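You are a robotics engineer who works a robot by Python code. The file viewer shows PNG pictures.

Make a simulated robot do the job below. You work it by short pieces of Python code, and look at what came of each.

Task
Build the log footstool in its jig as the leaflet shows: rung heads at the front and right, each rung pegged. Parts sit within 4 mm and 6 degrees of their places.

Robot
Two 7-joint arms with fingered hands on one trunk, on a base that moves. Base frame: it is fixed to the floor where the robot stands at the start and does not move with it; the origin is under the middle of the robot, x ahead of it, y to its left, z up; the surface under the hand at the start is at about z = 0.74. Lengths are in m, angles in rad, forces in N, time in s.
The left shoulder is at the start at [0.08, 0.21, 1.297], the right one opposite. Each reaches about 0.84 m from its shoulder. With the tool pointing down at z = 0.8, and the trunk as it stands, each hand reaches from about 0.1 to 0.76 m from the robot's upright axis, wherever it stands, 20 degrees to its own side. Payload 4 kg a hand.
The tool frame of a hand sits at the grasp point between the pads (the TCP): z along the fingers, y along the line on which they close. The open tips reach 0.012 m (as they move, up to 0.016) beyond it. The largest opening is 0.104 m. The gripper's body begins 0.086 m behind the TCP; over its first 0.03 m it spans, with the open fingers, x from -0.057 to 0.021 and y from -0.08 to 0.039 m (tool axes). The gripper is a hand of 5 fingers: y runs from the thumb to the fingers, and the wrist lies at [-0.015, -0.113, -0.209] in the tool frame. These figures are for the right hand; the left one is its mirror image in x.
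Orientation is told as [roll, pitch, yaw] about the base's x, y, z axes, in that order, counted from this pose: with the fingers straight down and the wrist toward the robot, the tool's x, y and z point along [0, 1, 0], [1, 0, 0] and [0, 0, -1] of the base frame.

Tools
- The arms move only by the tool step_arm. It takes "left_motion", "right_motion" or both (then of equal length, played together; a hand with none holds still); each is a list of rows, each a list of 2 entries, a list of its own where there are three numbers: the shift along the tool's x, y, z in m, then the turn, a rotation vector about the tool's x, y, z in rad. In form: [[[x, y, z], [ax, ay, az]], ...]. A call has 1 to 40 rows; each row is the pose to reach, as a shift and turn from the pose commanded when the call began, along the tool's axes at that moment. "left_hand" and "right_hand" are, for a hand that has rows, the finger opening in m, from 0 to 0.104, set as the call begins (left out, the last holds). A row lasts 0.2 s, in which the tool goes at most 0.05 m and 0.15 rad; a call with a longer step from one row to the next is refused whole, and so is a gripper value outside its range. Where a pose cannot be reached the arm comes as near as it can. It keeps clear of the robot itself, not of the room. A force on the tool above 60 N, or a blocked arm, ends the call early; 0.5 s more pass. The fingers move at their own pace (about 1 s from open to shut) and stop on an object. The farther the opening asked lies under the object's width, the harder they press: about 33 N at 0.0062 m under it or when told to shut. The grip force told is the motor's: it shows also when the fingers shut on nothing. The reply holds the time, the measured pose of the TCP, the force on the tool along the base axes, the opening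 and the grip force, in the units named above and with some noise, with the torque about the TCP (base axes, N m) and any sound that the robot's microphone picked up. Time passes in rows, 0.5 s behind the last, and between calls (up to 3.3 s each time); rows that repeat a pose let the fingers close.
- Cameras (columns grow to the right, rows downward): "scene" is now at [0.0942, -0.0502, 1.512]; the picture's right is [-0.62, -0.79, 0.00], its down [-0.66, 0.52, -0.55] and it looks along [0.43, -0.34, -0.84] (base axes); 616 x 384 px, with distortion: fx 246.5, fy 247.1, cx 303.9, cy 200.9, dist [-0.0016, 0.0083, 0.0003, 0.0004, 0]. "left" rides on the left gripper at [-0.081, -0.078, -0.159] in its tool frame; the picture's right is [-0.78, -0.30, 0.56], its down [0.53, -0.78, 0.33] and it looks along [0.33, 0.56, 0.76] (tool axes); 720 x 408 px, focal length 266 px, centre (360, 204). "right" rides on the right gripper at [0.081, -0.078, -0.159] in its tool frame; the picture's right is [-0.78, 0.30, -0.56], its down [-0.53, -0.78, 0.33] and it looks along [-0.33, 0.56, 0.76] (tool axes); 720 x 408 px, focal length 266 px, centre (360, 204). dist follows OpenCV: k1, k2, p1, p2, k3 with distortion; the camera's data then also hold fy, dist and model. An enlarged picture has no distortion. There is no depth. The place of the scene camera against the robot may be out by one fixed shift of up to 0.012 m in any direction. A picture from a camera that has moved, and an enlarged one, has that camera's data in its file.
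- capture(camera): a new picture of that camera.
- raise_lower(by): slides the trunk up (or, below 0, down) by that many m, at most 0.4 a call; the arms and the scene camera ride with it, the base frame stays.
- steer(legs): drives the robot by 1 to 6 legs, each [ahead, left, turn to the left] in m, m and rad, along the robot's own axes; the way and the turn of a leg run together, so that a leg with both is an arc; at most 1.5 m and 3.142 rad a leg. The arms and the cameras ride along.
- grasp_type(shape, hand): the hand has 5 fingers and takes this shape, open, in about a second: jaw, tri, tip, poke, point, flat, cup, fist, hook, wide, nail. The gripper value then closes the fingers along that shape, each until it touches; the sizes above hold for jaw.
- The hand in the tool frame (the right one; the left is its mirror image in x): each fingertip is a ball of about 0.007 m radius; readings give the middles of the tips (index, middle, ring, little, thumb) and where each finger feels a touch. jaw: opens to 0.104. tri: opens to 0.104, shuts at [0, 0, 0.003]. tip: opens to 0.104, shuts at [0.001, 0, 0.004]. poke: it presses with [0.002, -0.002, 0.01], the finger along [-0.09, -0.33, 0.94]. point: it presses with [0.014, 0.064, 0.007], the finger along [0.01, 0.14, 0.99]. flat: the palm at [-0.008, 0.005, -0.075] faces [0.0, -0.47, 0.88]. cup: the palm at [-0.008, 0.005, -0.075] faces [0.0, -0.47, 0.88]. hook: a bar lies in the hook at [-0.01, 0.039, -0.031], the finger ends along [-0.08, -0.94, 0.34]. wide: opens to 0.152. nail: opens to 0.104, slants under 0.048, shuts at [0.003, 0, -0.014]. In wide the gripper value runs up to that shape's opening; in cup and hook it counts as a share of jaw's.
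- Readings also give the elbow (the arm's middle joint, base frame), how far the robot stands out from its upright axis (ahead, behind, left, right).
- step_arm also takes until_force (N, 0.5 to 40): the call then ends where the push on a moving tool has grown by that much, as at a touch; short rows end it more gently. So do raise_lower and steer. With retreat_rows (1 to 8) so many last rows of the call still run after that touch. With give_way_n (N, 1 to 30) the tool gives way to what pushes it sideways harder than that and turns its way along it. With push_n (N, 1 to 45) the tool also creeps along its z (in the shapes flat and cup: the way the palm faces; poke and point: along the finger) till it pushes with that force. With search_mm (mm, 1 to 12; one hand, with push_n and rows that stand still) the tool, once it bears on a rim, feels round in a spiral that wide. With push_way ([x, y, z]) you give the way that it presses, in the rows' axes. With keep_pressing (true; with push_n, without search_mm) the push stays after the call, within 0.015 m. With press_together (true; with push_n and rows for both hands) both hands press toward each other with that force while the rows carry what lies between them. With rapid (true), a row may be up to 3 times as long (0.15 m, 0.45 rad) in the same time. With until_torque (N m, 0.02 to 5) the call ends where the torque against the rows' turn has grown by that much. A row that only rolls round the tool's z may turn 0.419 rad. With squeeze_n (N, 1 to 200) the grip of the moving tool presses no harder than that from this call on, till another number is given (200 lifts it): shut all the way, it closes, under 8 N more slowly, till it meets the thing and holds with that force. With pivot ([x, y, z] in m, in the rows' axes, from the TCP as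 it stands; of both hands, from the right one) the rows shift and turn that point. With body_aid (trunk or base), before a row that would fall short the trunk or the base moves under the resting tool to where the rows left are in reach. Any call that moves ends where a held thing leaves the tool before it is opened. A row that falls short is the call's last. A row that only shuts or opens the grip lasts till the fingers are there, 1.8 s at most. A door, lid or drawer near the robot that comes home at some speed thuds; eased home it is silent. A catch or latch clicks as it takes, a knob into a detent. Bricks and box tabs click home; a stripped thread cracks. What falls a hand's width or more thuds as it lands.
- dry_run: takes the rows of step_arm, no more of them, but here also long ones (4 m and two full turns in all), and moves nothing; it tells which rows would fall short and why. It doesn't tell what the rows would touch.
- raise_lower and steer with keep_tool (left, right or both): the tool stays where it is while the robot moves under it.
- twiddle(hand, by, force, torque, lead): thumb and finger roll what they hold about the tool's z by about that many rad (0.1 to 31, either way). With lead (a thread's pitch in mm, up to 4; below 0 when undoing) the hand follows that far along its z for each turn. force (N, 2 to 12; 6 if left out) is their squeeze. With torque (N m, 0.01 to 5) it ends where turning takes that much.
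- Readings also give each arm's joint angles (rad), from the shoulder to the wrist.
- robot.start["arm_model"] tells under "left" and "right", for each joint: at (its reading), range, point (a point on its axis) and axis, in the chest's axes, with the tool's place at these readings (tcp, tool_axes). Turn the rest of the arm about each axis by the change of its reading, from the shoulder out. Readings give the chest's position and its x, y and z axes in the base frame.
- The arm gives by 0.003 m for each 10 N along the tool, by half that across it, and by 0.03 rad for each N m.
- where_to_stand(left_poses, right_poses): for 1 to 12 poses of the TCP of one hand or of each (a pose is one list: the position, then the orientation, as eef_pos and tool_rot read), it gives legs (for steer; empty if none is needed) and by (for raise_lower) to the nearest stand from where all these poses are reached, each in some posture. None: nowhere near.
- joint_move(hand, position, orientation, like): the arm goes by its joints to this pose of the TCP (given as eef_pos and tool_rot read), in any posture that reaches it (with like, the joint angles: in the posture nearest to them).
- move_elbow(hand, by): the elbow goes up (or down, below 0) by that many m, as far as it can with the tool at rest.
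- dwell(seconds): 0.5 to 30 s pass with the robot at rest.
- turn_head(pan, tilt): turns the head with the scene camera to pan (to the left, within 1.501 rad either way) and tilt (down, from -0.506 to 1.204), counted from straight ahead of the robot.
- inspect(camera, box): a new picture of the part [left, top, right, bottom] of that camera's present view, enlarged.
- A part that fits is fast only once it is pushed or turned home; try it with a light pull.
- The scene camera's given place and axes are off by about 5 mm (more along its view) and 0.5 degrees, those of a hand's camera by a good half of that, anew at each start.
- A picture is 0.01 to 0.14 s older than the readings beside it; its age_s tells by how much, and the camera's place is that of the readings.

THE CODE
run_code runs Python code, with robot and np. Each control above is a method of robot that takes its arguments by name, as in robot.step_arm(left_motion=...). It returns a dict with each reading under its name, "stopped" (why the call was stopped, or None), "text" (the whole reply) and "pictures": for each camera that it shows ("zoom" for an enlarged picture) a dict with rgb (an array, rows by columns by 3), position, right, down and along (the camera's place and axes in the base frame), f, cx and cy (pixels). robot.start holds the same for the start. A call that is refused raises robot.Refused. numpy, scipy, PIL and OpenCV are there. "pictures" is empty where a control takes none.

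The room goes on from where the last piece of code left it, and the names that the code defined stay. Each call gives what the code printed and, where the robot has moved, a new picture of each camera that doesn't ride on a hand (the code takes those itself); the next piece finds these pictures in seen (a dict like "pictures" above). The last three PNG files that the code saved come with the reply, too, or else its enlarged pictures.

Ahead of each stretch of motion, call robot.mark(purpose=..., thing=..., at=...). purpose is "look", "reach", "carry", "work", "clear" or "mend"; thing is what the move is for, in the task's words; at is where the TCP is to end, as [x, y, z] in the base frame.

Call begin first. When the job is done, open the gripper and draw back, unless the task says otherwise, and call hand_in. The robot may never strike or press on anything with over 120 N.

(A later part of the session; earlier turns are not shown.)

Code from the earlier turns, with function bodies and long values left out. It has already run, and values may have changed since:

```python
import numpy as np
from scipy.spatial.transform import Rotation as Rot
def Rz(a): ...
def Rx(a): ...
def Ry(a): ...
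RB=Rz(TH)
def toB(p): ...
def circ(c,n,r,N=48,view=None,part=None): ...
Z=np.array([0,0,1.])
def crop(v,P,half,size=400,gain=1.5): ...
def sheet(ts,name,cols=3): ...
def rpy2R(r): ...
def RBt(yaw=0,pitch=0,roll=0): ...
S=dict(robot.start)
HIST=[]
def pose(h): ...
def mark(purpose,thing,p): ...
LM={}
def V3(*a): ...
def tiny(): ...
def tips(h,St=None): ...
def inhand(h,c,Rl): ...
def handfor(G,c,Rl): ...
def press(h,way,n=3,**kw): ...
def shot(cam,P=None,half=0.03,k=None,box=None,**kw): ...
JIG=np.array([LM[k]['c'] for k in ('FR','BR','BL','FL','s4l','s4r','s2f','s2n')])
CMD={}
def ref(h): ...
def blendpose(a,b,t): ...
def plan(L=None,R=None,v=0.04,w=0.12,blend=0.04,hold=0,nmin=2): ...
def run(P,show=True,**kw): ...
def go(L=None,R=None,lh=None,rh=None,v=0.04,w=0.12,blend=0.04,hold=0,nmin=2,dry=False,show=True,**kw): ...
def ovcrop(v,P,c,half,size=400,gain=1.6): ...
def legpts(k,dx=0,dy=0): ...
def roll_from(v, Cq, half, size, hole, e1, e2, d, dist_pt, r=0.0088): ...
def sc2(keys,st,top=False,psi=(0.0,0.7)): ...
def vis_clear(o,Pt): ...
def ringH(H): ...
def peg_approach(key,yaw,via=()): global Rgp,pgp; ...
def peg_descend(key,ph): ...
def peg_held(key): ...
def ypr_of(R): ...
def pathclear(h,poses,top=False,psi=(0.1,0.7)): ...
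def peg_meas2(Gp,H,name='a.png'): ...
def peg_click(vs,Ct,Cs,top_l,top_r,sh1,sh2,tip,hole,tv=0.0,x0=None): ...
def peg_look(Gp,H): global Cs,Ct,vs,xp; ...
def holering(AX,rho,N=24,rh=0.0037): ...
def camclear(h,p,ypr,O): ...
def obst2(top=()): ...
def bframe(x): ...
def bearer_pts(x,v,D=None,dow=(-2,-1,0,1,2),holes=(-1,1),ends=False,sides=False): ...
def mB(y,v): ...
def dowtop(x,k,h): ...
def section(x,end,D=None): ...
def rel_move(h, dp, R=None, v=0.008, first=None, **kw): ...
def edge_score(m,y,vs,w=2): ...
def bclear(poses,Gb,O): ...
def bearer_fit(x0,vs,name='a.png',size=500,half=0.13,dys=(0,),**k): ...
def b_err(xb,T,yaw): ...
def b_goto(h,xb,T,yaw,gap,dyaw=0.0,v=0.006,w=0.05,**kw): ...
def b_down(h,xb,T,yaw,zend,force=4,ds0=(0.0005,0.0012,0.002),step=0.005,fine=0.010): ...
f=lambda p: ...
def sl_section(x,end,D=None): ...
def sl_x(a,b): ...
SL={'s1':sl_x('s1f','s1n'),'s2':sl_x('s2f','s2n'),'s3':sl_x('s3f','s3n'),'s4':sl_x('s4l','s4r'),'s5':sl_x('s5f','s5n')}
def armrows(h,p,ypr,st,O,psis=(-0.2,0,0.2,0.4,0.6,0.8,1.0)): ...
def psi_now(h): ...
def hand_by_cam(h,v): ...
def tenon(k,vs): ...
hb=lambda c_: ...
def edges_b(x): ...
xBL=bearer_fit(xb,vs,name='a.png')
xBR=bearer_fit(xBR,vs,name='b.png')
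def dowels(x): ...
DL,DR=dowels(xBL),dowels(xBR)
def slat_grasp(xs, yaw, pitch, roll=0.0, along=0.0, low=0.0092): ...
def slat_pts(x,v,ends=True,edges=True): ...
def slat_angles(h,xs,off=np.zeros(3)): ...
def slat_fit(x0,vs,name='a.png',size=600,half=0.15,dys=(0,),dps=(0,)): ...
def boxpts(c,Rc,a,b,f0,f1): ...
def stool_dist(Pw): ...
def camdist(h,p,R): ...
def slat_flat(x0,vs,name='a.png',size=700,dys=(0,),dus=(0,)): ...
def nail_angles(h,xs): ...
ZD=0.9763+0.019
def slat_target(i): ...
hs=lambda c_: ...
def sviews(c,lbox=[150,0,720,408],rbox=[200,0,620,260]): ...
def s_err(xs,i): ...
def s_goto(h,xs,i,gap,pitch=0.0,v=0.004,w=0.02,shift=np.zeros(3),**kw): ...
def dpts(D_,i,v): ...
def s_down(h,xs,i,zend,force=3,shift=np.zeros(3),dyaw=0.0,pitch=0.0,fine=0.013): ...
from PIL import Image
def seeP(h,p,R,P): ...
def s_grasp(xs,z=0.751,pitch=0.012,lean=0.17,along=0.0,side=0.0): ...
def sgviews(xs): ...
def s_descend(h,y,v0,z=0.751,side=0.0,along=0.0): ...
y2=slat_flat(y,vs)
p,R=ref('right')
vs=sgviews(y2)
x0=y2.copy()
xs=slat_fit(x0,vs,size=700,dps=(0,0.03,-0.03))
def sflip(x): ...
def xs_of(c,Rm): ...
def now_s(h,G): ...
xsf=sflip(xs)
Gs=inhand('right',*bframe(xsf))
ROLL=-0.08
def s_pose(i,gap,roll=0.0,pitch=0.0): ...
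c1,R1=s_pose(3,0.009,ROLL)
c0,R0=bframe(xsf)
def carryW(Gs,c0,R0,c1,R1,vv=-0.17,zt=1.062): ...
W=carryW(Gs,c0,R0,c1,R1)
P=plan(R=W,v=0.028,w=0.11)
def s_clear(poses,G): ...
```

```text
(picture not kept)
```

```python
def carryW(Gs,c0,R0,c1,R1,vv=-0.18,zt=1.062):
    y0=np.arctan2(R0[1,0],R0[0,0])%(2*np.pi); y1=np.arctan2(R1[1,0],R1[0,0])
    f=lambda t: Rz(y0+(y1-y0)*t)
    um=max(0.51,c1[0])
    return [(*handfor(Gs,c0+V3(0,min(0,vv-c0[1])*0.3,0.05),f(0.03)),0.03),(*handfor(Gs,V3((c0[0]+um)/2,min(vv,c0[1]),1.02),f(0.62)),0.05),(*handfor(Gs,V3(um,-0.07,zt),f(0.88)),0.05),
       (*handfor(Gs,V3(c1[0],c1[1]-0.02,zt-0.005),R1),0.025),handfor(Gs,c1,R1)]
W=carryW(Gs,c0,R0,c1,R1); P=plan(R=W,v=0.028,w=0.11); cl=s_clear(P['right'],Gs); print(cl); pc_=pathclear('right',P['right'],top=True); print(pc_.min(1))
assert min(cl[:-3])>0.024 and pc_[1].min()>0.12
mark('carry','second slat',W[-1][0])
go(R=W,v=0.028,w=0.11)
def pviews(c):
    return [shot('right',box=[0,0,560,408],k=4,verbose=False),shot('scene',np.vstack([JIG,c+V3(0.03,0.15,0),c+V3(0.03,-0.15,0),V3(0.38,0.28,0.99),V3(0.61,0.0,0.99)]),k=6,verbose=False),shot('left',box=[330,0,720,300],k=5,verbose=False)]
x0=now_s('right',Gs); vs=pviews(x0[:3]); xs=slat_fit(x0,vs,dys=(0,0.04,-0.04),dps=(0,0.04,-0.04)); s_err(xs,3); nail_angles('right',xs)
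```

```text
[0.181, 0.179, 0.174, 0.161, 0.146, 0.132, 0.12, 0.108, 0.097, 0.086, 0.071, 0.049, 0.028, 0.029, 0.037, 0.042, 0.044, 0.043, 0.042, 0.042, 0.041, 0.04, 0.036, 0.022, 0.01, 0.006]
[0.125 0.195]
t=502.7  {'right_touch': [[0.0006, 0.0217, -0.0108], None, None, None, [-0.0007, -0.0194, -0.0096]]}
   r [0.5449 0.1529 0.9972] ypr [ 0.02  -0.029 -0.152] F [-1.2  0.1 -1.3] M [ 0.01  0.   -0.02] w 0.0341 g 7.6 elb [ 0.36 -0.12  1.15]
     off target (mm) [ 1.2  0.7 -2.5]
slat [ 0.5447  0.1563  1.0225  1.5881  0.0393 -0.0068] [25, 20, 67] moved in hand [ 0.0015 -0.0003  0.0008  0.009   0.0396  0.0689]
  hole bottoms minus dowel tips (mm): left [ 0.4 -1.5  3.1] right [ 2.3  0.8 11.1] pitch 0.039 roll -0.007
  tips: angle [ 7.7 10.2] gap mm [-2.8 -1.3] height [7.3 8.7] along [0.8 0.2] tool [[0.0018, 0.025, -0.0125], [0.001, -0.0256, -0.0149]]
at 503 s; pictures: scene, a.png
```

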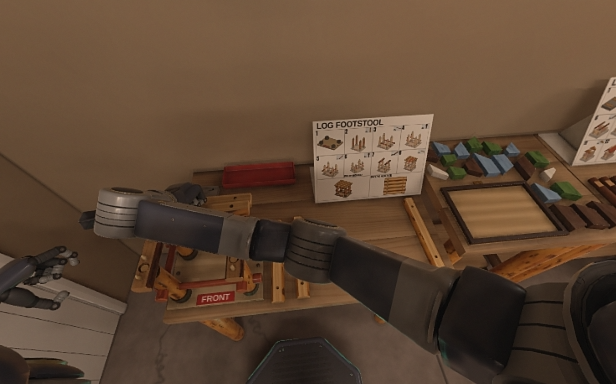

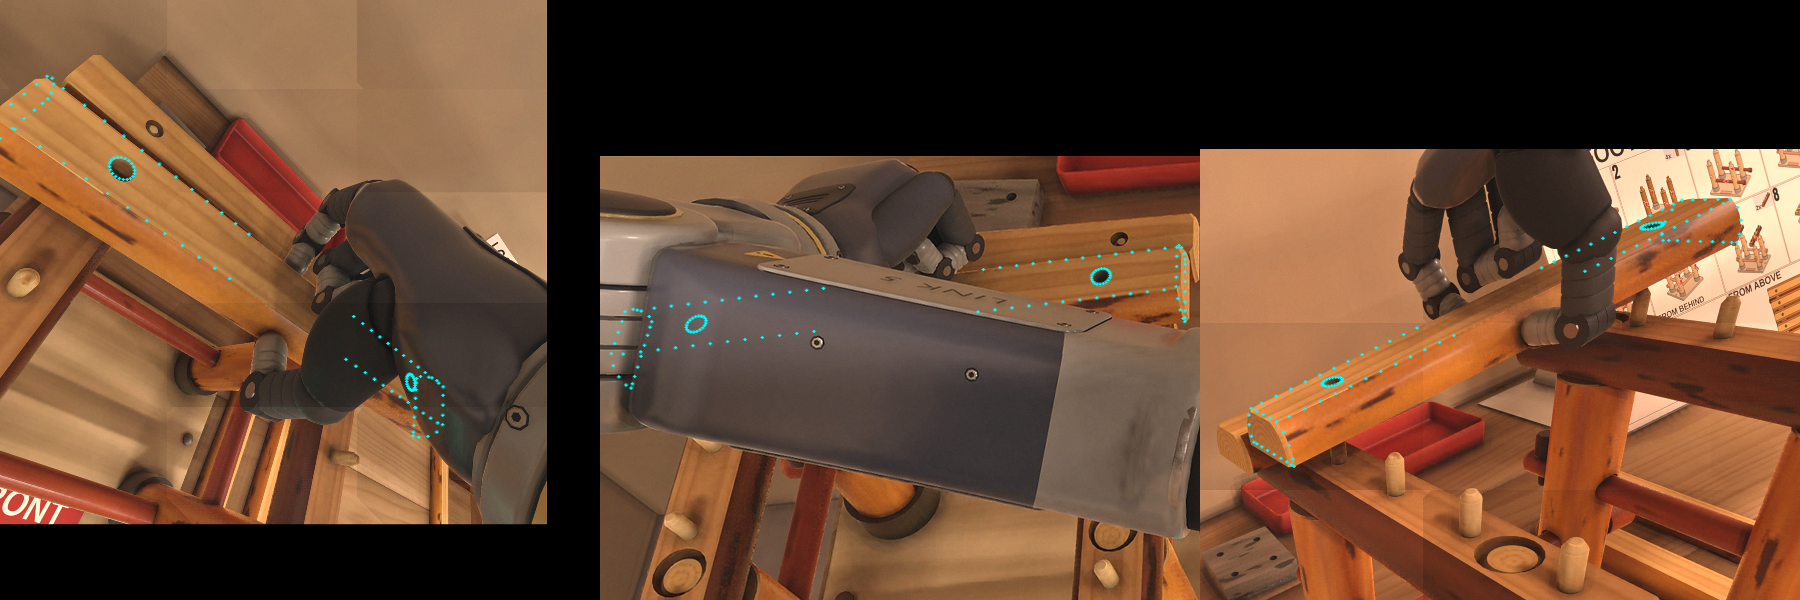

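```python
vl=vs[2]
def dow_pts(D_): return np.vstack([np.vstack([circ(d+Z*0.019,Z,0.0023,10)[0],circ(d+Z*0.0155,Z,0.004,14)[0],circ(d,Z,0.004,14)[0]]) for d in D_])
print(DL,DR,xBL,xBR)
sheet([ovcrop(vl,dow_pts(DL),DL[2],0.07,700,1.5),ovcrop(vl,dow_pts(DR),DR[1],0.07,700,1.5),ovcrop(vs[0],dow_pts(DL),DL[3],0.07,700,1.5)],'a.png')
```

```text
[[0.4047 0.2559 0.9762]
 [0.4507 0.2562 0.9763]
 [0.4967 0.2566 0.9764]
 [0.5427 0.257  0.9765]
 [0.5887 0.2573 0.9766]] [[0.4063 0.0546 0.9762]
 [0.4523 0.0547 0.9763]
 [0.4983 0.0548 0.9763]
 [0.5443 0.0548 0.9764]
 [0.5903 0.0549 0.9764]] [ 0.4967  0.2566  0.9764  0.0078 -0.0017  0.0005] [0.4983 0.0548 0.9763 3.1429 0.0012 0.0018]
at 503 s; pictures: none, as the robot has not moved
```

View a.png

```text
The path a.png is not an absolute path, it should start with `/`. Maybe you meant /a.png?
```

```python
sheet([ovcrop(vl,dow_pts(DL),DL[2],0.07,650,1.5),ovcrop(vl,dow_pts(DR),DR[1],0.07,650,1.5),ovcrop(vs[0],dow_pts(DL),DL[3],0.07,650,1.5)],'b.png')
```

```text
at 503 s; pictures: b.png
```

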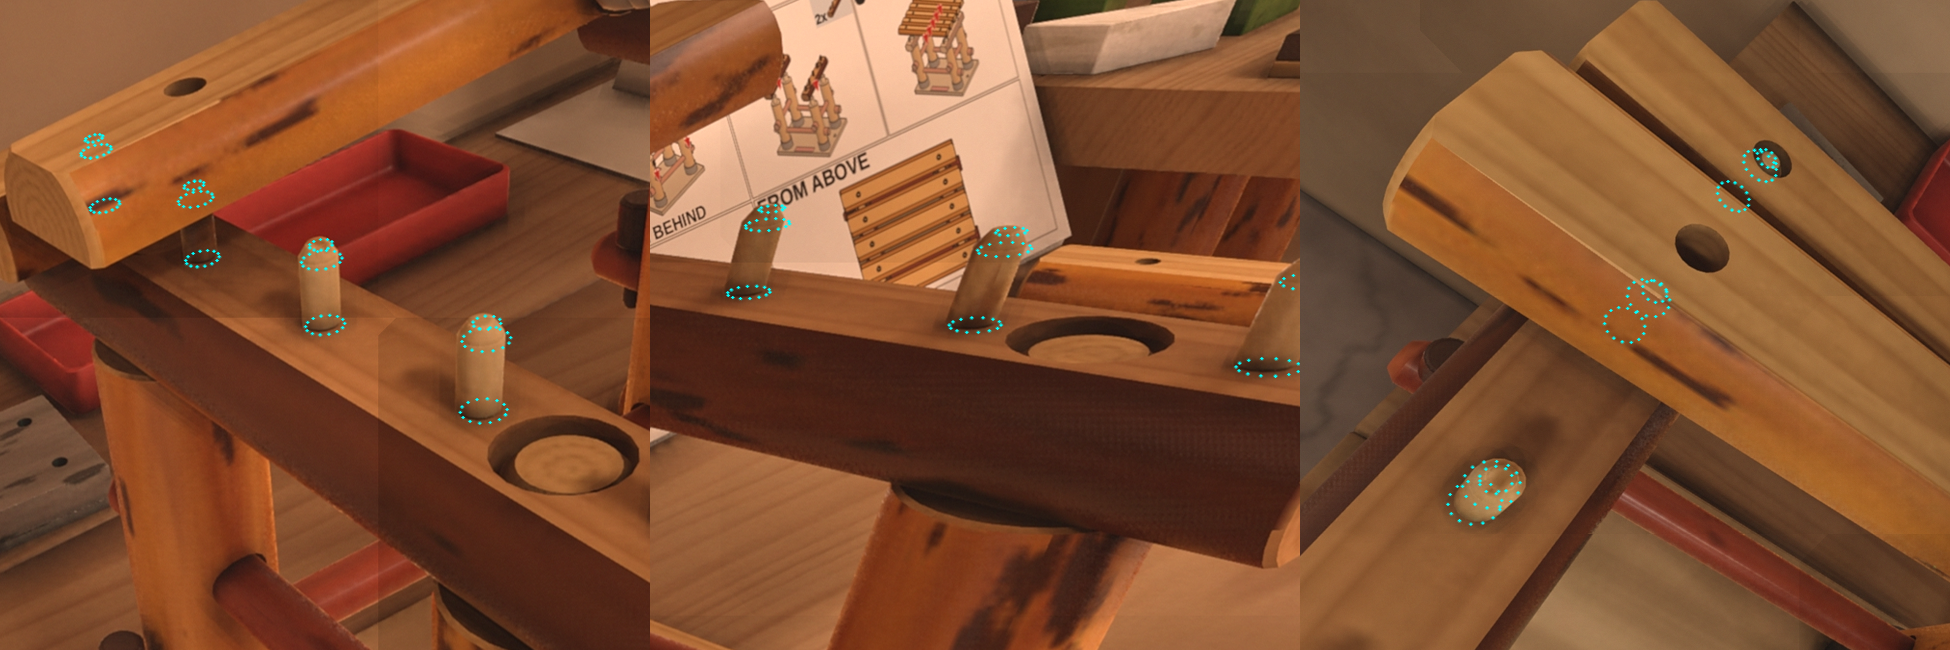

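```python
DL=DL+V3(0.0007,0,0); DR=DR+V3(0.0004,0,0)
def s_to(h,xs,i,gap,roll=0.0,pitch=0.0,shift=np.zeros(3)):
    c1,R1=s_pose(i,gap,roll,pitch); c,Rm=bframe(xs); D=R1@Rm.T; r0=ref(h); p,R=pose(h)
    return (c1+shift+D@(p-c)+(r0[0]-p),D@r0[1])
tg=s_to('right',xs,3,0.003,-0.11); mark('carry','second slat',tg[0])
Gs=inhand('right',*bframe(xs))
go(R=[tg],v=0.004,w=0.03,nmin=3)
x0=now_s('right',Gs); vs=pviews(x0[:3]); xs=slat_fit(x0,vs); s_err(xs,3); nail_angles('right',xs)
```

```text
t=504.4  {'right_touch': [[0.001, 0.0215, -0.0107], None, None, None, [-0.0014, -0.0203, -0.009]]}
   r [0.5431 0.1542 0.9943] ypr [ 0.008 -0.133 -0.115] F [ 0.2  0.2 -0.8] M [-0.02 -0.05  0.01] w 0.0341 g 8.0 elb [ 0.36 -0.13  1.13]
     off target (mm) [-1.   1.1  0.2]
slat [ 0.5403  0.1563  1.0193  1.5833  0.0046 -0.1022] [33, 23, 68] moved in hand [ 0.     -0.0003 -0.0003  0.0064  0.0025  0.0085]
  hole bottoms minus dowel tips (mm): left [-2.4 -0.7  3.5] right [-1.1  1.5  4.5] pitch 0.005 roll -0.102
  tips: angle [ 8.8 10.4] gap mm [-2.6 -1.4] height [7.8 8.7] along [1.  0.8] tool [[0.0018, 0.025, -0.0125], [0.001, -0.0256, -0.0149]]
at 504 s; pictures: scene, a.png
```

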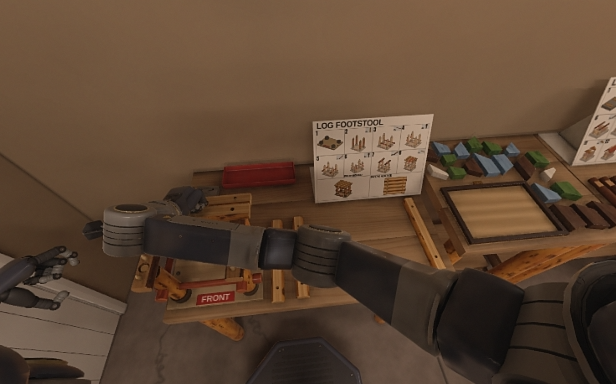

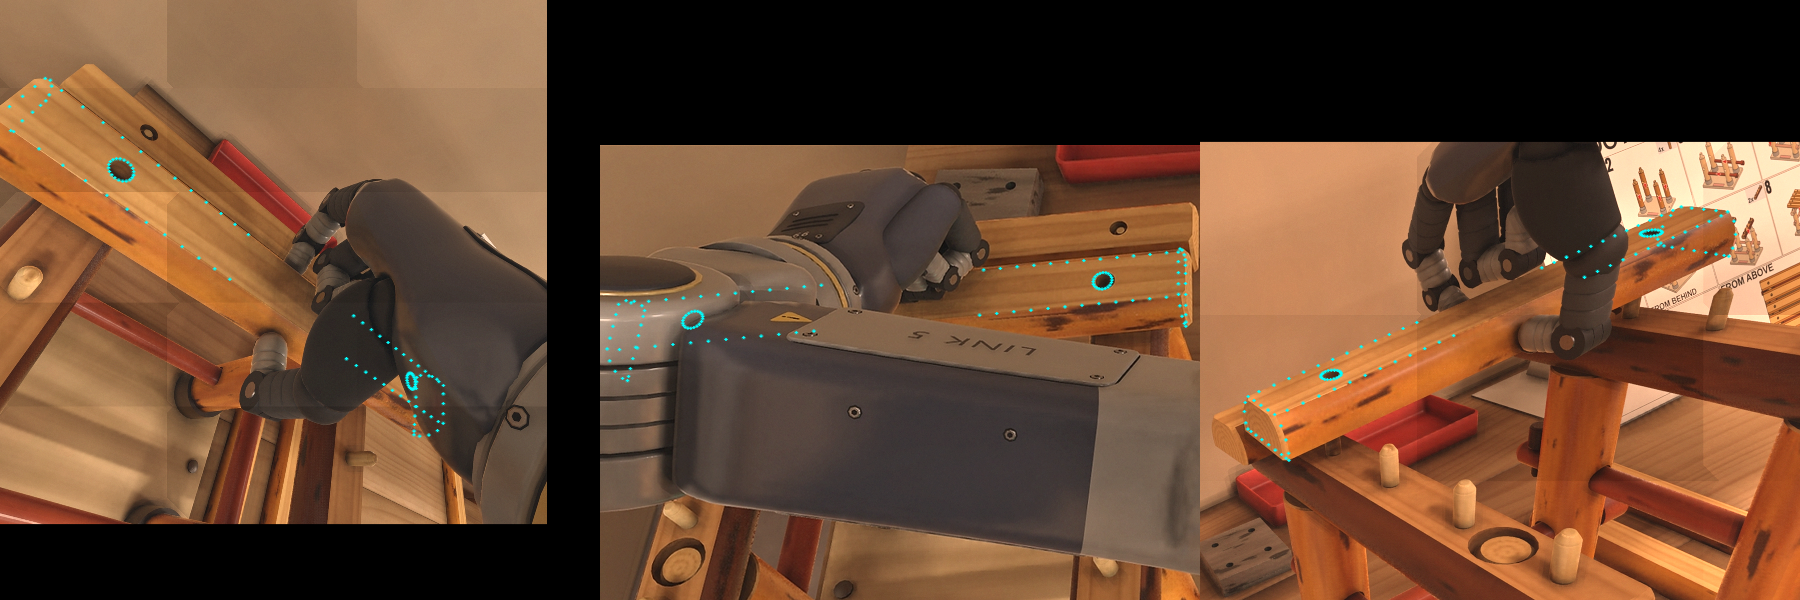

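```python
def s_lower(h,xs,i,gend,roll,force=2.5,shift=np.zeros(3),pitch=0.0):
    c,Rm=bframe(xs); g0=(c-Rm[:,2]*0.02)[2]-ZD; r0=ref(h)
    p1,R1=s_to(h,xs,i,g0,roll,pitch,shift); tot=g0-gend; ds=[0.0002,0.0006,0.0012,0.002]
    while ds[-1]<tot-1e-6: ds.append(min(tot,ds[-1]+0.002))
    ps=[]
    for j,s in enumerate(ds):
        b=blendpose(r0,(p1,R1),min(1,(j+1)/2)); ps.append((b[0]-Z*s,b[1]))
    return run({h:ps},until_force=force)
Gs=inhand('right',*bframe(xs)); mark('carry','second slat',pose('right')[0]-Z*0.011)
s_lower('right',xs,3,-0.0075,-0.105)
x0=now_s('right',Gs); vs=pviews(x0[:3]); xs=slat_fit(x0,vs,dps=(0,0.03,-0.03)); s_err(xs,3); nail_angles('right',xs)
```

```text
t=506.5  {'right_touch': [[0.0003, 0.0201, -0.0101], None, None, None, [0.0, -0.0192, -0.0095]]}
   r [0.5457 0.1531 0.9827] ypr [-0.001 -0.14  -0.11 ] F [-0.1  0.4 -0.2] M [-0.01 -0.    0.04] w 0.034 g 8.2 elb [ 0.35 -0.13  1.13]
     off target (mm) [ 0.4 -0.2  0.1]
slat [ 0.5408  0.1544  1.0084  1.5747 -0.0549 -0.1464] [35, 33, 28] moved in hand [-0.002  -0.0008  0.0007 -0.0003 -0.0546 -0.0372]
  hole bottoms minus dowel tips (mm): left [-0.1 -1.6 -1.3] right [ -0.6   0.8 -12.2] pitch -0.055 roll -0.146
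  tips: angle [5.2 9.4] gap mm [-2.5 -2.7] height [6.3 8.1] along [1.5 1.6] tool [[0.002, 0.0239, -0.013], [0.002, -0.0258, -0.0145]]
at 507 s; pictures: scene, a.png
```

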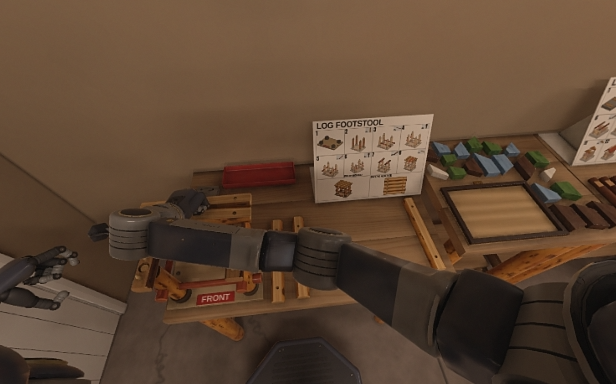

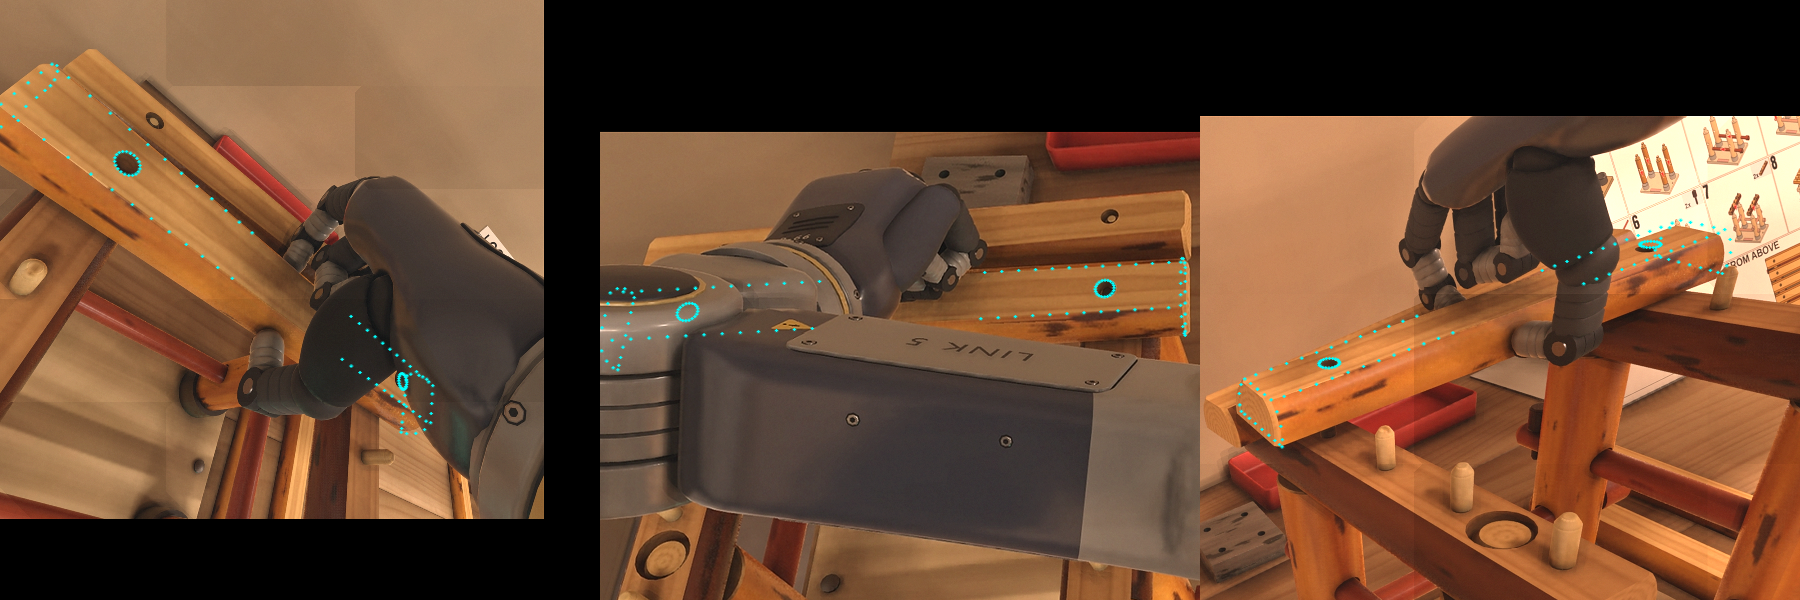

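```python
x1=xs.copy(); x1[4]=-0.07; x1[1]+=0.001
xs=slat_fit(x1,vs,dps=(0,0.01,-0.01,-0.02),dys=(0,0.01,-0.01),name=None); s_err(xs,3); nail_angles('right',xs)
vl=vs[2]; cL=DL[3]+Z*0.022
c,Rm=bframe(xs); hb=np.vstack([circ(c+Rm[:,0]*k*0.1-Rm[:,2]*0.02,Rm[:,2],0.0047,16)[0] for k in (1,-1)])
O=lambda v: np.vstack([slat_pts(xs,v)[0],sl_section(xs,1)[::2],sl_section(xs,-1)[::2],dow_pts(DL),dow_pts(DR)])
sheet([ovcrop(vl,O(vl),cL,0.05,650,2.0),ovcrop(vl,O(vl),DR[3]+Z*0.02,0.06,650,2.0),ovcrop(vs[0],O(vs[0]),cL,0.05,650,2.0),
       crop(vl,cL,0.05,650,2.4),crop(vl,DR[3]+Z*0.02,0.06,650,2.4),crop(vs[0],cL+Z*0.015,0.025,650,2.8)],'a.png')
```

```text
slat [ 0.5422  0.1544  1.0068  1.5781 -0.0656 -0.1632] [41, 51, 46] moved in hand [ 0.0014 -0.0009 -0.0016  0.0034  0.0044 -0.0168]
  hole bottoms minus dowel tips (mm): left [ 1.3 -1.4 -1.8] right [  1.5   1.2 -14.8] pitch -0.066 roll -0.163
  tips: angle [ 8.8 13.6] gap mm [-3.7 -1. ] height [ 7.6 10.3] along [1.4 1.6] tool [[0.002, 0.0239, -0.013], [0.002, -0.0258, -0.0145]]
at 507 s; pictures: a.png
```

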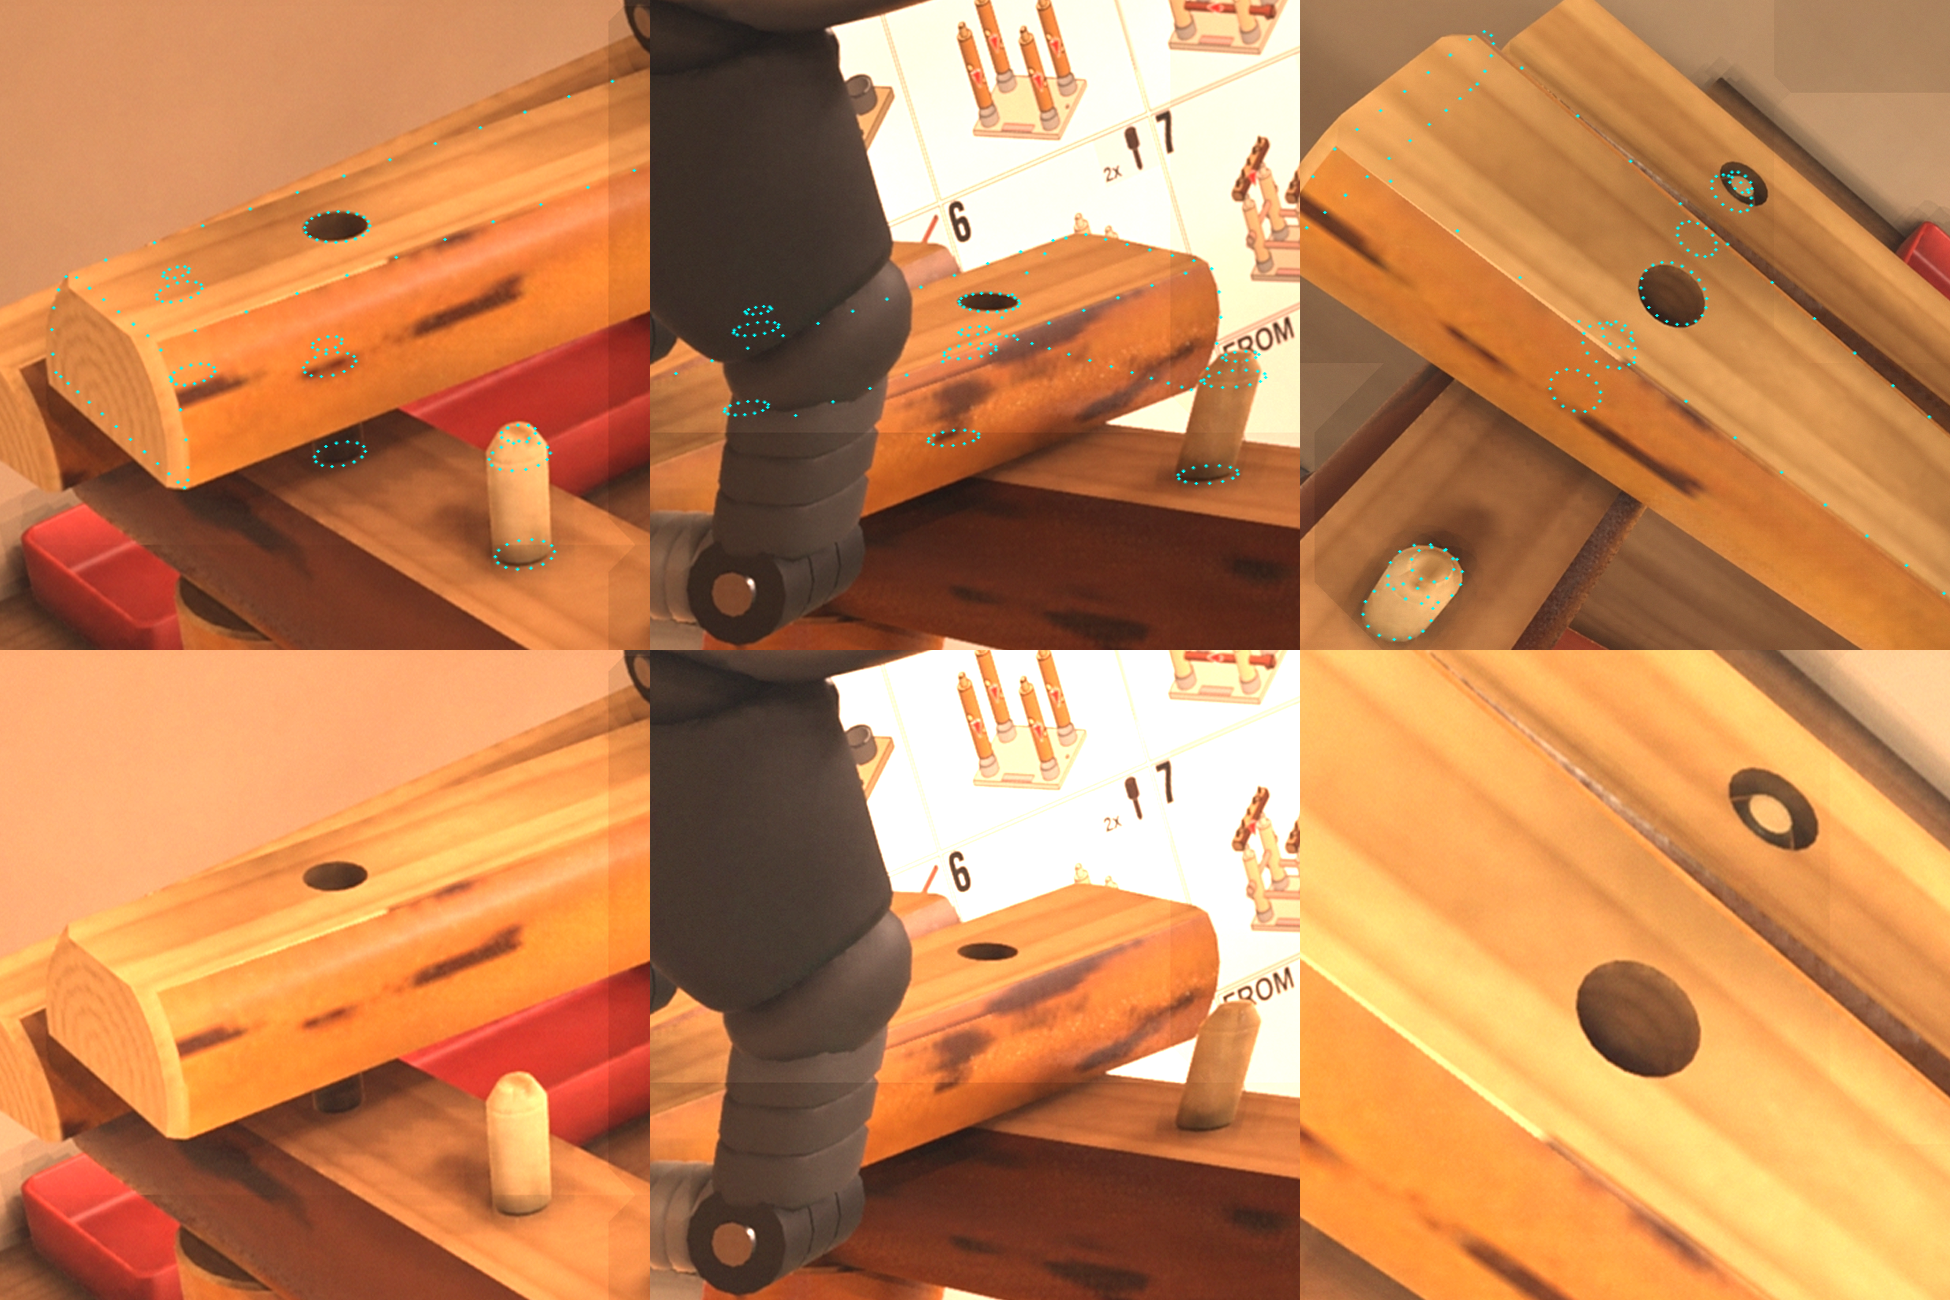

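```python
p,R=ref('right'); mark('work','second slat',p+V3(-0.0015,0,0.0015))
run({'right':[(p+V3(-0.0003,0,0.0002),R),(p+V3(-0.001,0,0.0008),R),(p+V3(-0.0015,0,0.0015),R)]},right_hand=0.045)
vs=pviews(x0[:3])
x1=np.r_[slat_target(3)[0]+Z*0.9963,slat_target(3)[1],0,0]
xa=slat_fit(x1,vs,name=None); xb=slat_fit(np.r_[x1[:2],1.004,x1[3],-0.08,0],vs,dps=(0,0.02),name=None)
vl=vs[2]
sheet([crop(vl,DL[3]+Z*0.015,0.06,650,2.4),crop(vl,DR[3]+Z*0.02,0.08,650,2.4),crop(vs[0],DL[3]+Z*0.02,0.05,650,2.8)],'a.png')
```

```text
t=508.3  
   r [0.5456 0.1541 0.9859] ypr [-0.001 -0.14  -0.11 ] F [0.2 0.3 0.3] M [-0.   -0.02  0.  ] w 0.0442 g 0.0 elb [ 0.36 -0.14  1.13]
     off target (mm) [1.6 0.8 1.7]
slat [ 0.546   0.1568  0.9964  1.5658  0.0059 -0.0022] [28, 33, 51] moved in hand [ 0.0019  0.0009  0.0001 -0.0113  0.0059 -0.0022]
slat [ 0.5433  0.1555  1.0048  1.5952 -0.0859  0.0596] [16, 36, 25] moved in hand [-0.0008 -0.0003  0.0008  0.0182 -0.0059  0.0596]
at 508 s; pictures: scene, a.png
```

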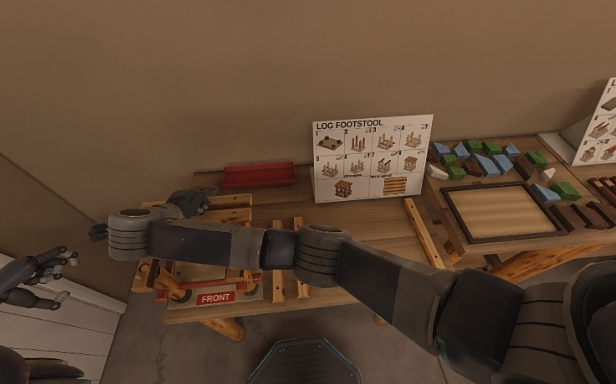

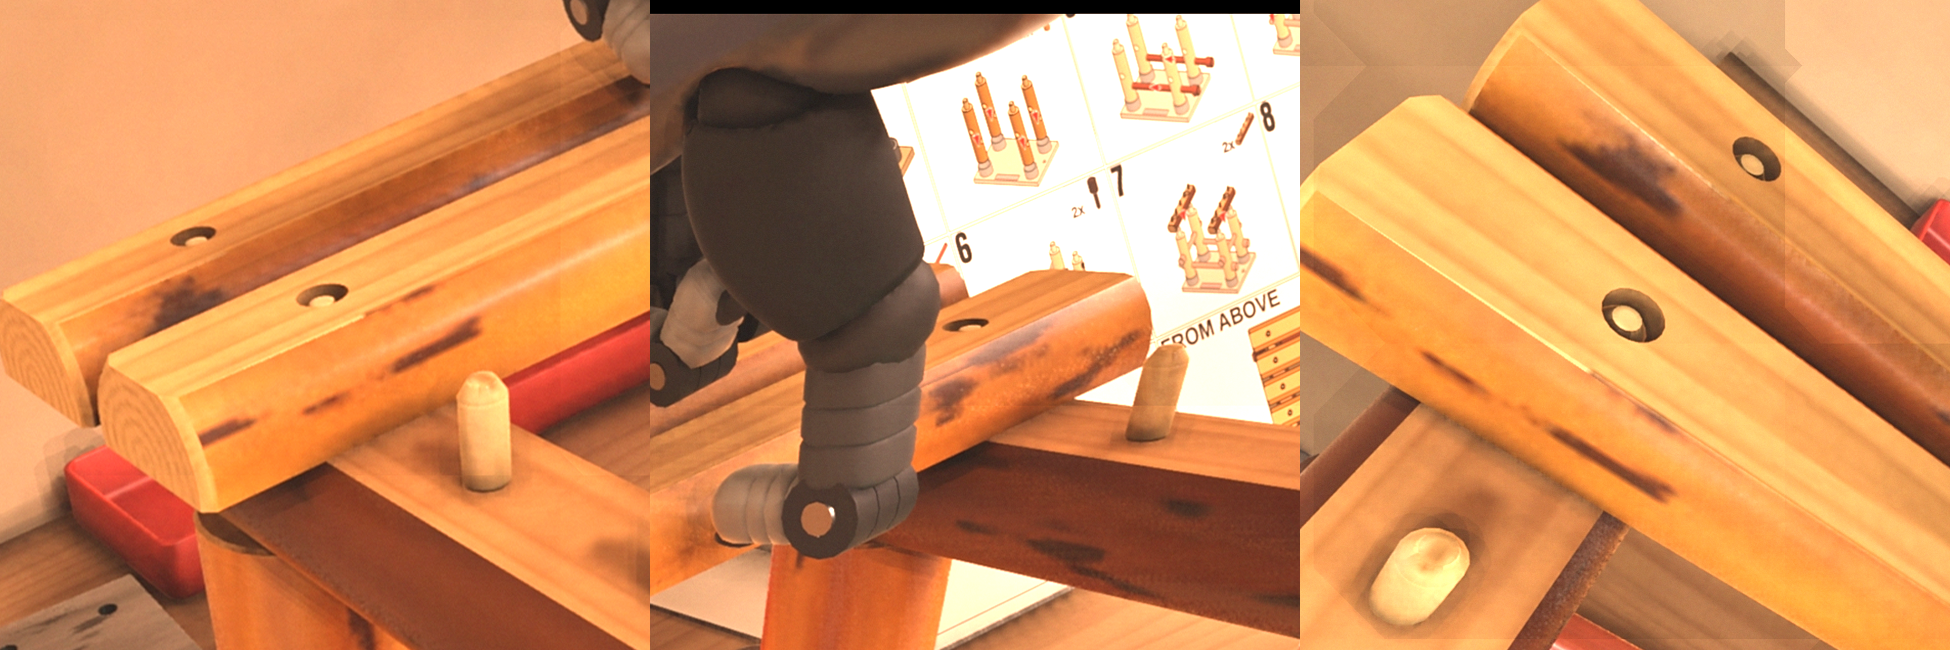

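```python
p,R=pose('right'); CMD['right']=None
pg,Rg=s_grasp(SL['s2'],side=-0.0008)
def backW(p,R,pg,Rg,vmid=None):
    vmid=min(pg[1],-0.115) if vmid is None else vmid
    return [(p+V3(-0.002,0,0.05),R,0.02),(V3(max(0.52,p[0]-0.01),-0.02,1.05),RBt(0.55,-0.05,-0.14),0.05),(V3(pg[0],vmid,0.95),RBt(1.25,0,-0.17),0.05),(pg+V3(0,0,0.085),Rg,0.04),(pg+Z*0.026,Rg)]
W=backW(p,R,pg,Rg); P=plan(R=W,v=0.042,w=0.13); pc_=pathclear('right',P['right'],top=True); print(len(P['right']),pc_.min(1)); assert pc_[1].min()>0.12
mark('reach','third slat',W[-1][0])
go(R=W,v=0.042,w=0.13,rh=0.048)
print(S['right_fingertips'])
vs=sgviews(SL['s2']); y=slat_flat(SL['s2'],vs)
print(hand_by_cam('right',vs[0])[0]); nail_angles('right',y)
```

```text
18 [0.113 0.366]
t=512.3  
   r [ 0.5264 -0.1081  0.7618] ypr [ 1.54   0.017 -0.167] F [-0.1 -0.8  0. ] M [ 0.03 -0.01 -0.02] w 0.0476 g 0.1 elb [ 0.24 -0.35  1.02]
     off target (mm) [-2.3  0.5 -2.3]
[[0.0012, 0.0307, -0.0138], [-0.0089, -0.0042, -0.047], [-0.0247, -0.0067, -0.0559], [-0.0363, -0.0088, -0.0625], [0.0013, -0.032, -0.0142]]
slat [ 0.5253 -0.1077  0.7613 -0.0269  0.      0.    ] [41, 61]
[ 0.5276 -0.1094  0.7614]
  tips: angle [43.8 43.9] gap mm [14.7 16.8] height [33.4 34.8] along [-2.2 -2.6] tool [[0.0012, 0.0307, -0.0138], [0.0013, -0.032, -0.0142]]
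at 512 s; pictures: scene, a.png
```

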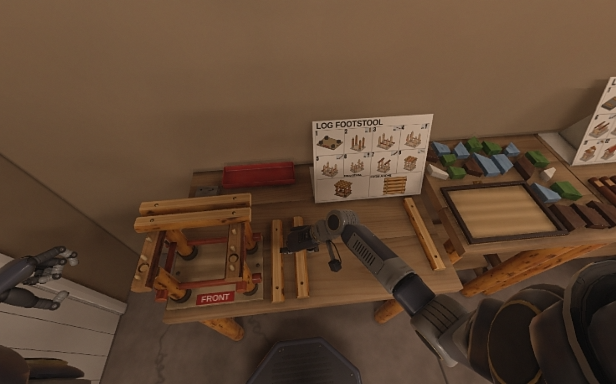

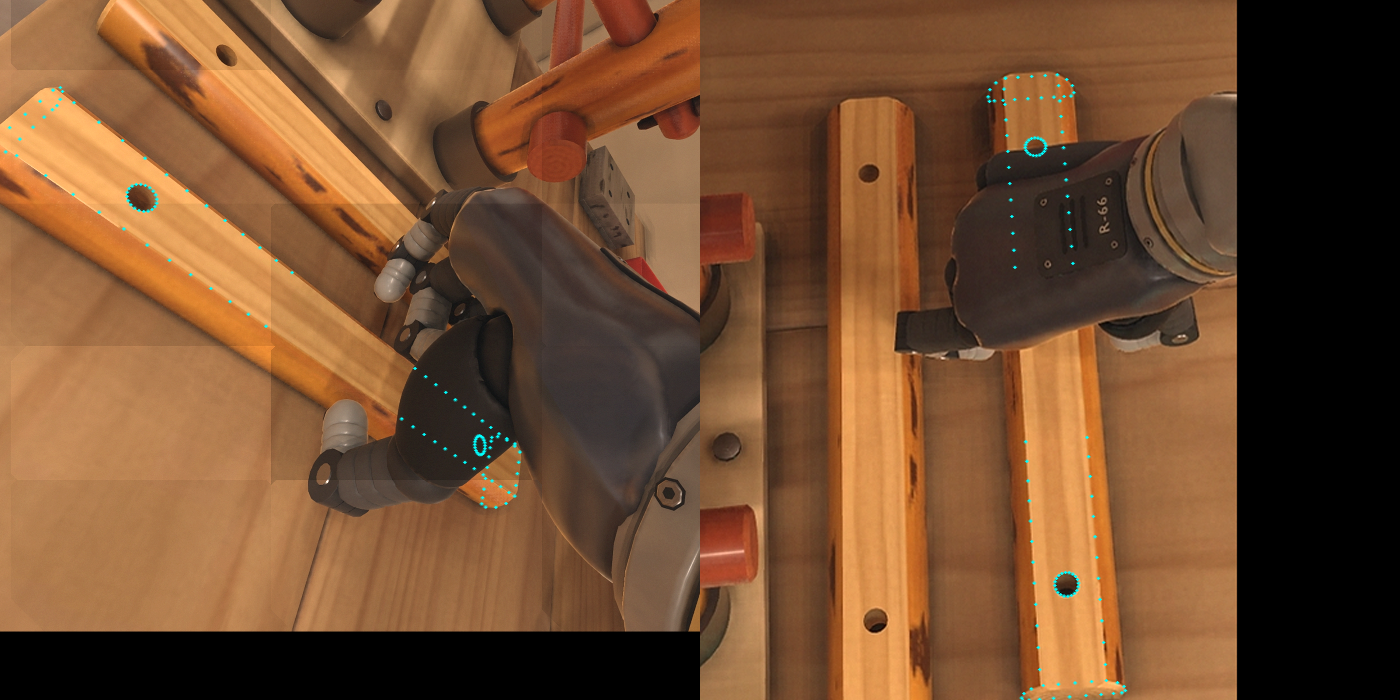

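```python
Sv=[H_ for H_ in HIST if abs(H_['time_s']-508.3)<0.2][-1]
pv=toB(Sv['right_eef_pos']); Rv=RB.T@rpy2R(Sv['right_tool_rot'])
G_=np.array([[0.003,y_,z_] for y_ in np.arange(0.02,0.0701,0.01) for z_ in np.arange(-0.07,0.0001,0.01)])
print(Sv['right_fingertips'][0])
im=ovcrop(vl,pv+G_@Rv.T,pv+Rv@V3(0.003,0.04,-0.03),0.05,900,2.6)
Image.fromarray(im).save('a.png')
```

```text
[0.0008, 0.03, -0.0142]
at 512 s; pictures: a.png
```

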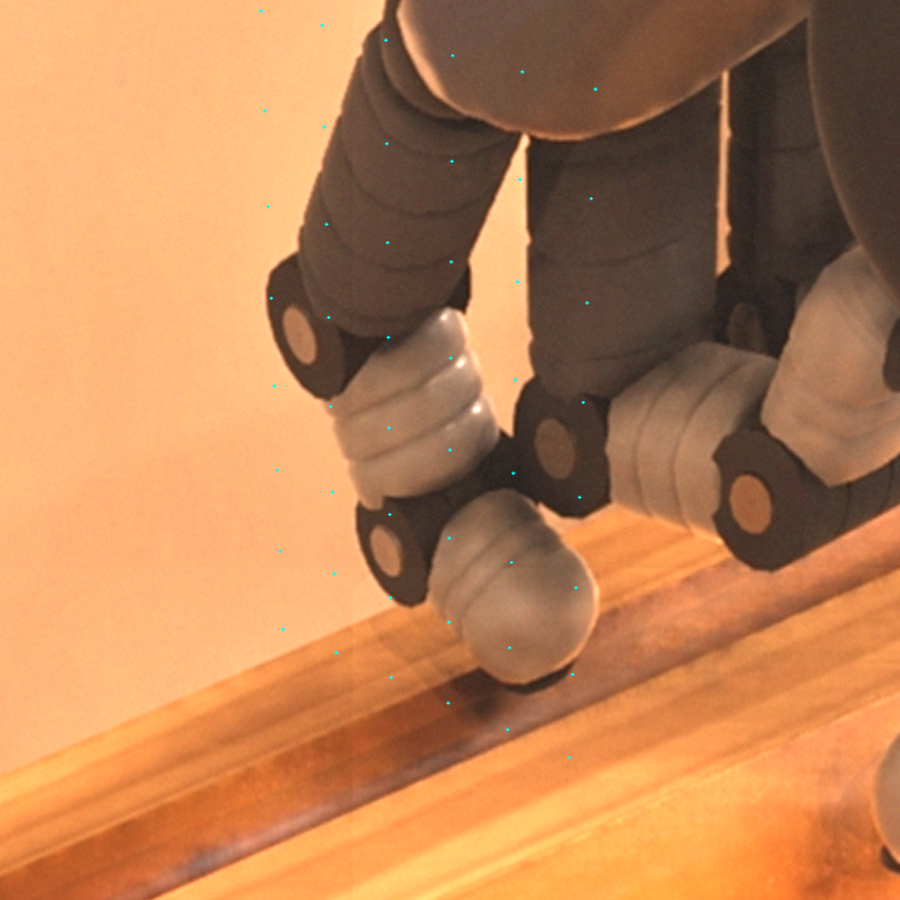

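```python
SL['s2']=y
def s_take(key,y,v0,name,side=0.0):
    d=s_descend('right',y,v0,side=side,along=-0.0003)
    mark('reach',name,pose('right')[0]+d)
    r=rel_move('right',d,first=V3(d[0],d[1],-0.006),v=0.009)
    assert not r.get('stopped') and np.linalg.norm(S['right_wrist_force'])<5
    press('right',-Z,n=5,push_n=3); CMD['right']=None
    nail_angles('right',y)
    hts=tips('right')[[0,4],2]-0.7412
    assert hts.mean()<0.0098, hts
    p,R=pose('right')
    run({'right':[(p+V3(0,0,0.0006),R)]*2},right_hand=0.0,squeeze_n=7.9)
    LM[key+'f']['gone']=True; LM[key+'n']['gone']=True
    assert 0.033<S['right_gripper_width']<0.041
    p,R=ref('right'); mark('carry',name,p+Z*0.012)
    run({'right':[(p+Z*d,R) for d in (0.001,0.003,0.007,0.011,0.012)]})
    vs=sgviews(y); x0=y.copy(); x0[2]+=0.0105
    xs=slat_fit(x0,vs,size=700,dps=(0,0.03,-0.03)); nail_angles('right',xs); return xs,vs
xs,vs=s_take('s2',y,vs[0],'third slat')
```

```text
shift [  1.4   1.5 -24.2]
t=514.4  
   r [ 0.5287 -0.1077  0.7373] ypr [ 1.54   0.017 -0.167] F [ 0.1  0.2 -0.5] M [ 0.    0.   -0.02] w 0.0476 g 0.1 elb [ 0.24 -0.35  1.02]
     off target (mm) [-0.2 -0.9 -1.5]
t=515.9  {'right_mean force': [-0.3, 0.12, 2.22], 'right_touch': [[0.0051, 0.0277, -0.0061], [-0.0102, 0.0114, -0.0239], None, None, None]}
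   r [ 0.5287 -0.1081  0.7346] ypr [ 1.538  0.014 -0.169] F [-1.1 -0.8  3.7] M [ 0.07 -0.01  0.04] w 0.0475 g 0.1 elb [ 0.24 -0.35  1.02]
  tips: angle [4.2 6.3] gap mm [3.  4.6] height [6.3 7.5] along [ 0.1 -0.4] tool [[0.0012, 0.0307, -0.0138], [0.0013, -0.032, -0.0142]]
t=517.6  {'right_touch': [[-0.0002, 0.0191, -0.0118], None, None, None, [0.0005, -0.0205, -0.0104]]}
   r [ 0.5285 -0.1068  0.7347] ypr [ 1.539  0.018 -0.166] F [0.7 0.1 1.9] M [-0.07  0.02  0.03] w 0.0348 g 7.7 elb [ 0.24 -0.35  1.02]
     off target (mm) [-0.2  1.3 -0.5]
t=519.0  {'right_touch': [[0.0017, 0.0186, -0.0122], None, None, None, [0.0004, -0.0211, -0.0103]]}
   r [ 0.5289 -0.1078  0.7472] ypr [ 1.541  0.018 -0.167] F [ 0.1  0.4 -1.2] M [0.01 0.   0.  ] w 0.0344 g 7.7 elb [ 0.24 -0.35  1.02]
     off target (mm) [ 0.3 -0.3  0.2]
slat [ 0.5243 -0.1082  0.7725 -0.0397 -0.0298  0.0305] [53, 78] moved in hand [-0.001  -0.0005  0.0007 -0.0128 -0.0298  0.0305]
  tips: angle [ 7.1 11.3] gap mm [-3.2 -0.4] height [7.  9.4] along [-0.8  0.4] tool [[0.0025, 0.0239, -0.0141], [0.0019, -0.0273, -0.0139]]
at 519 s; pictures: scene, a.png
```

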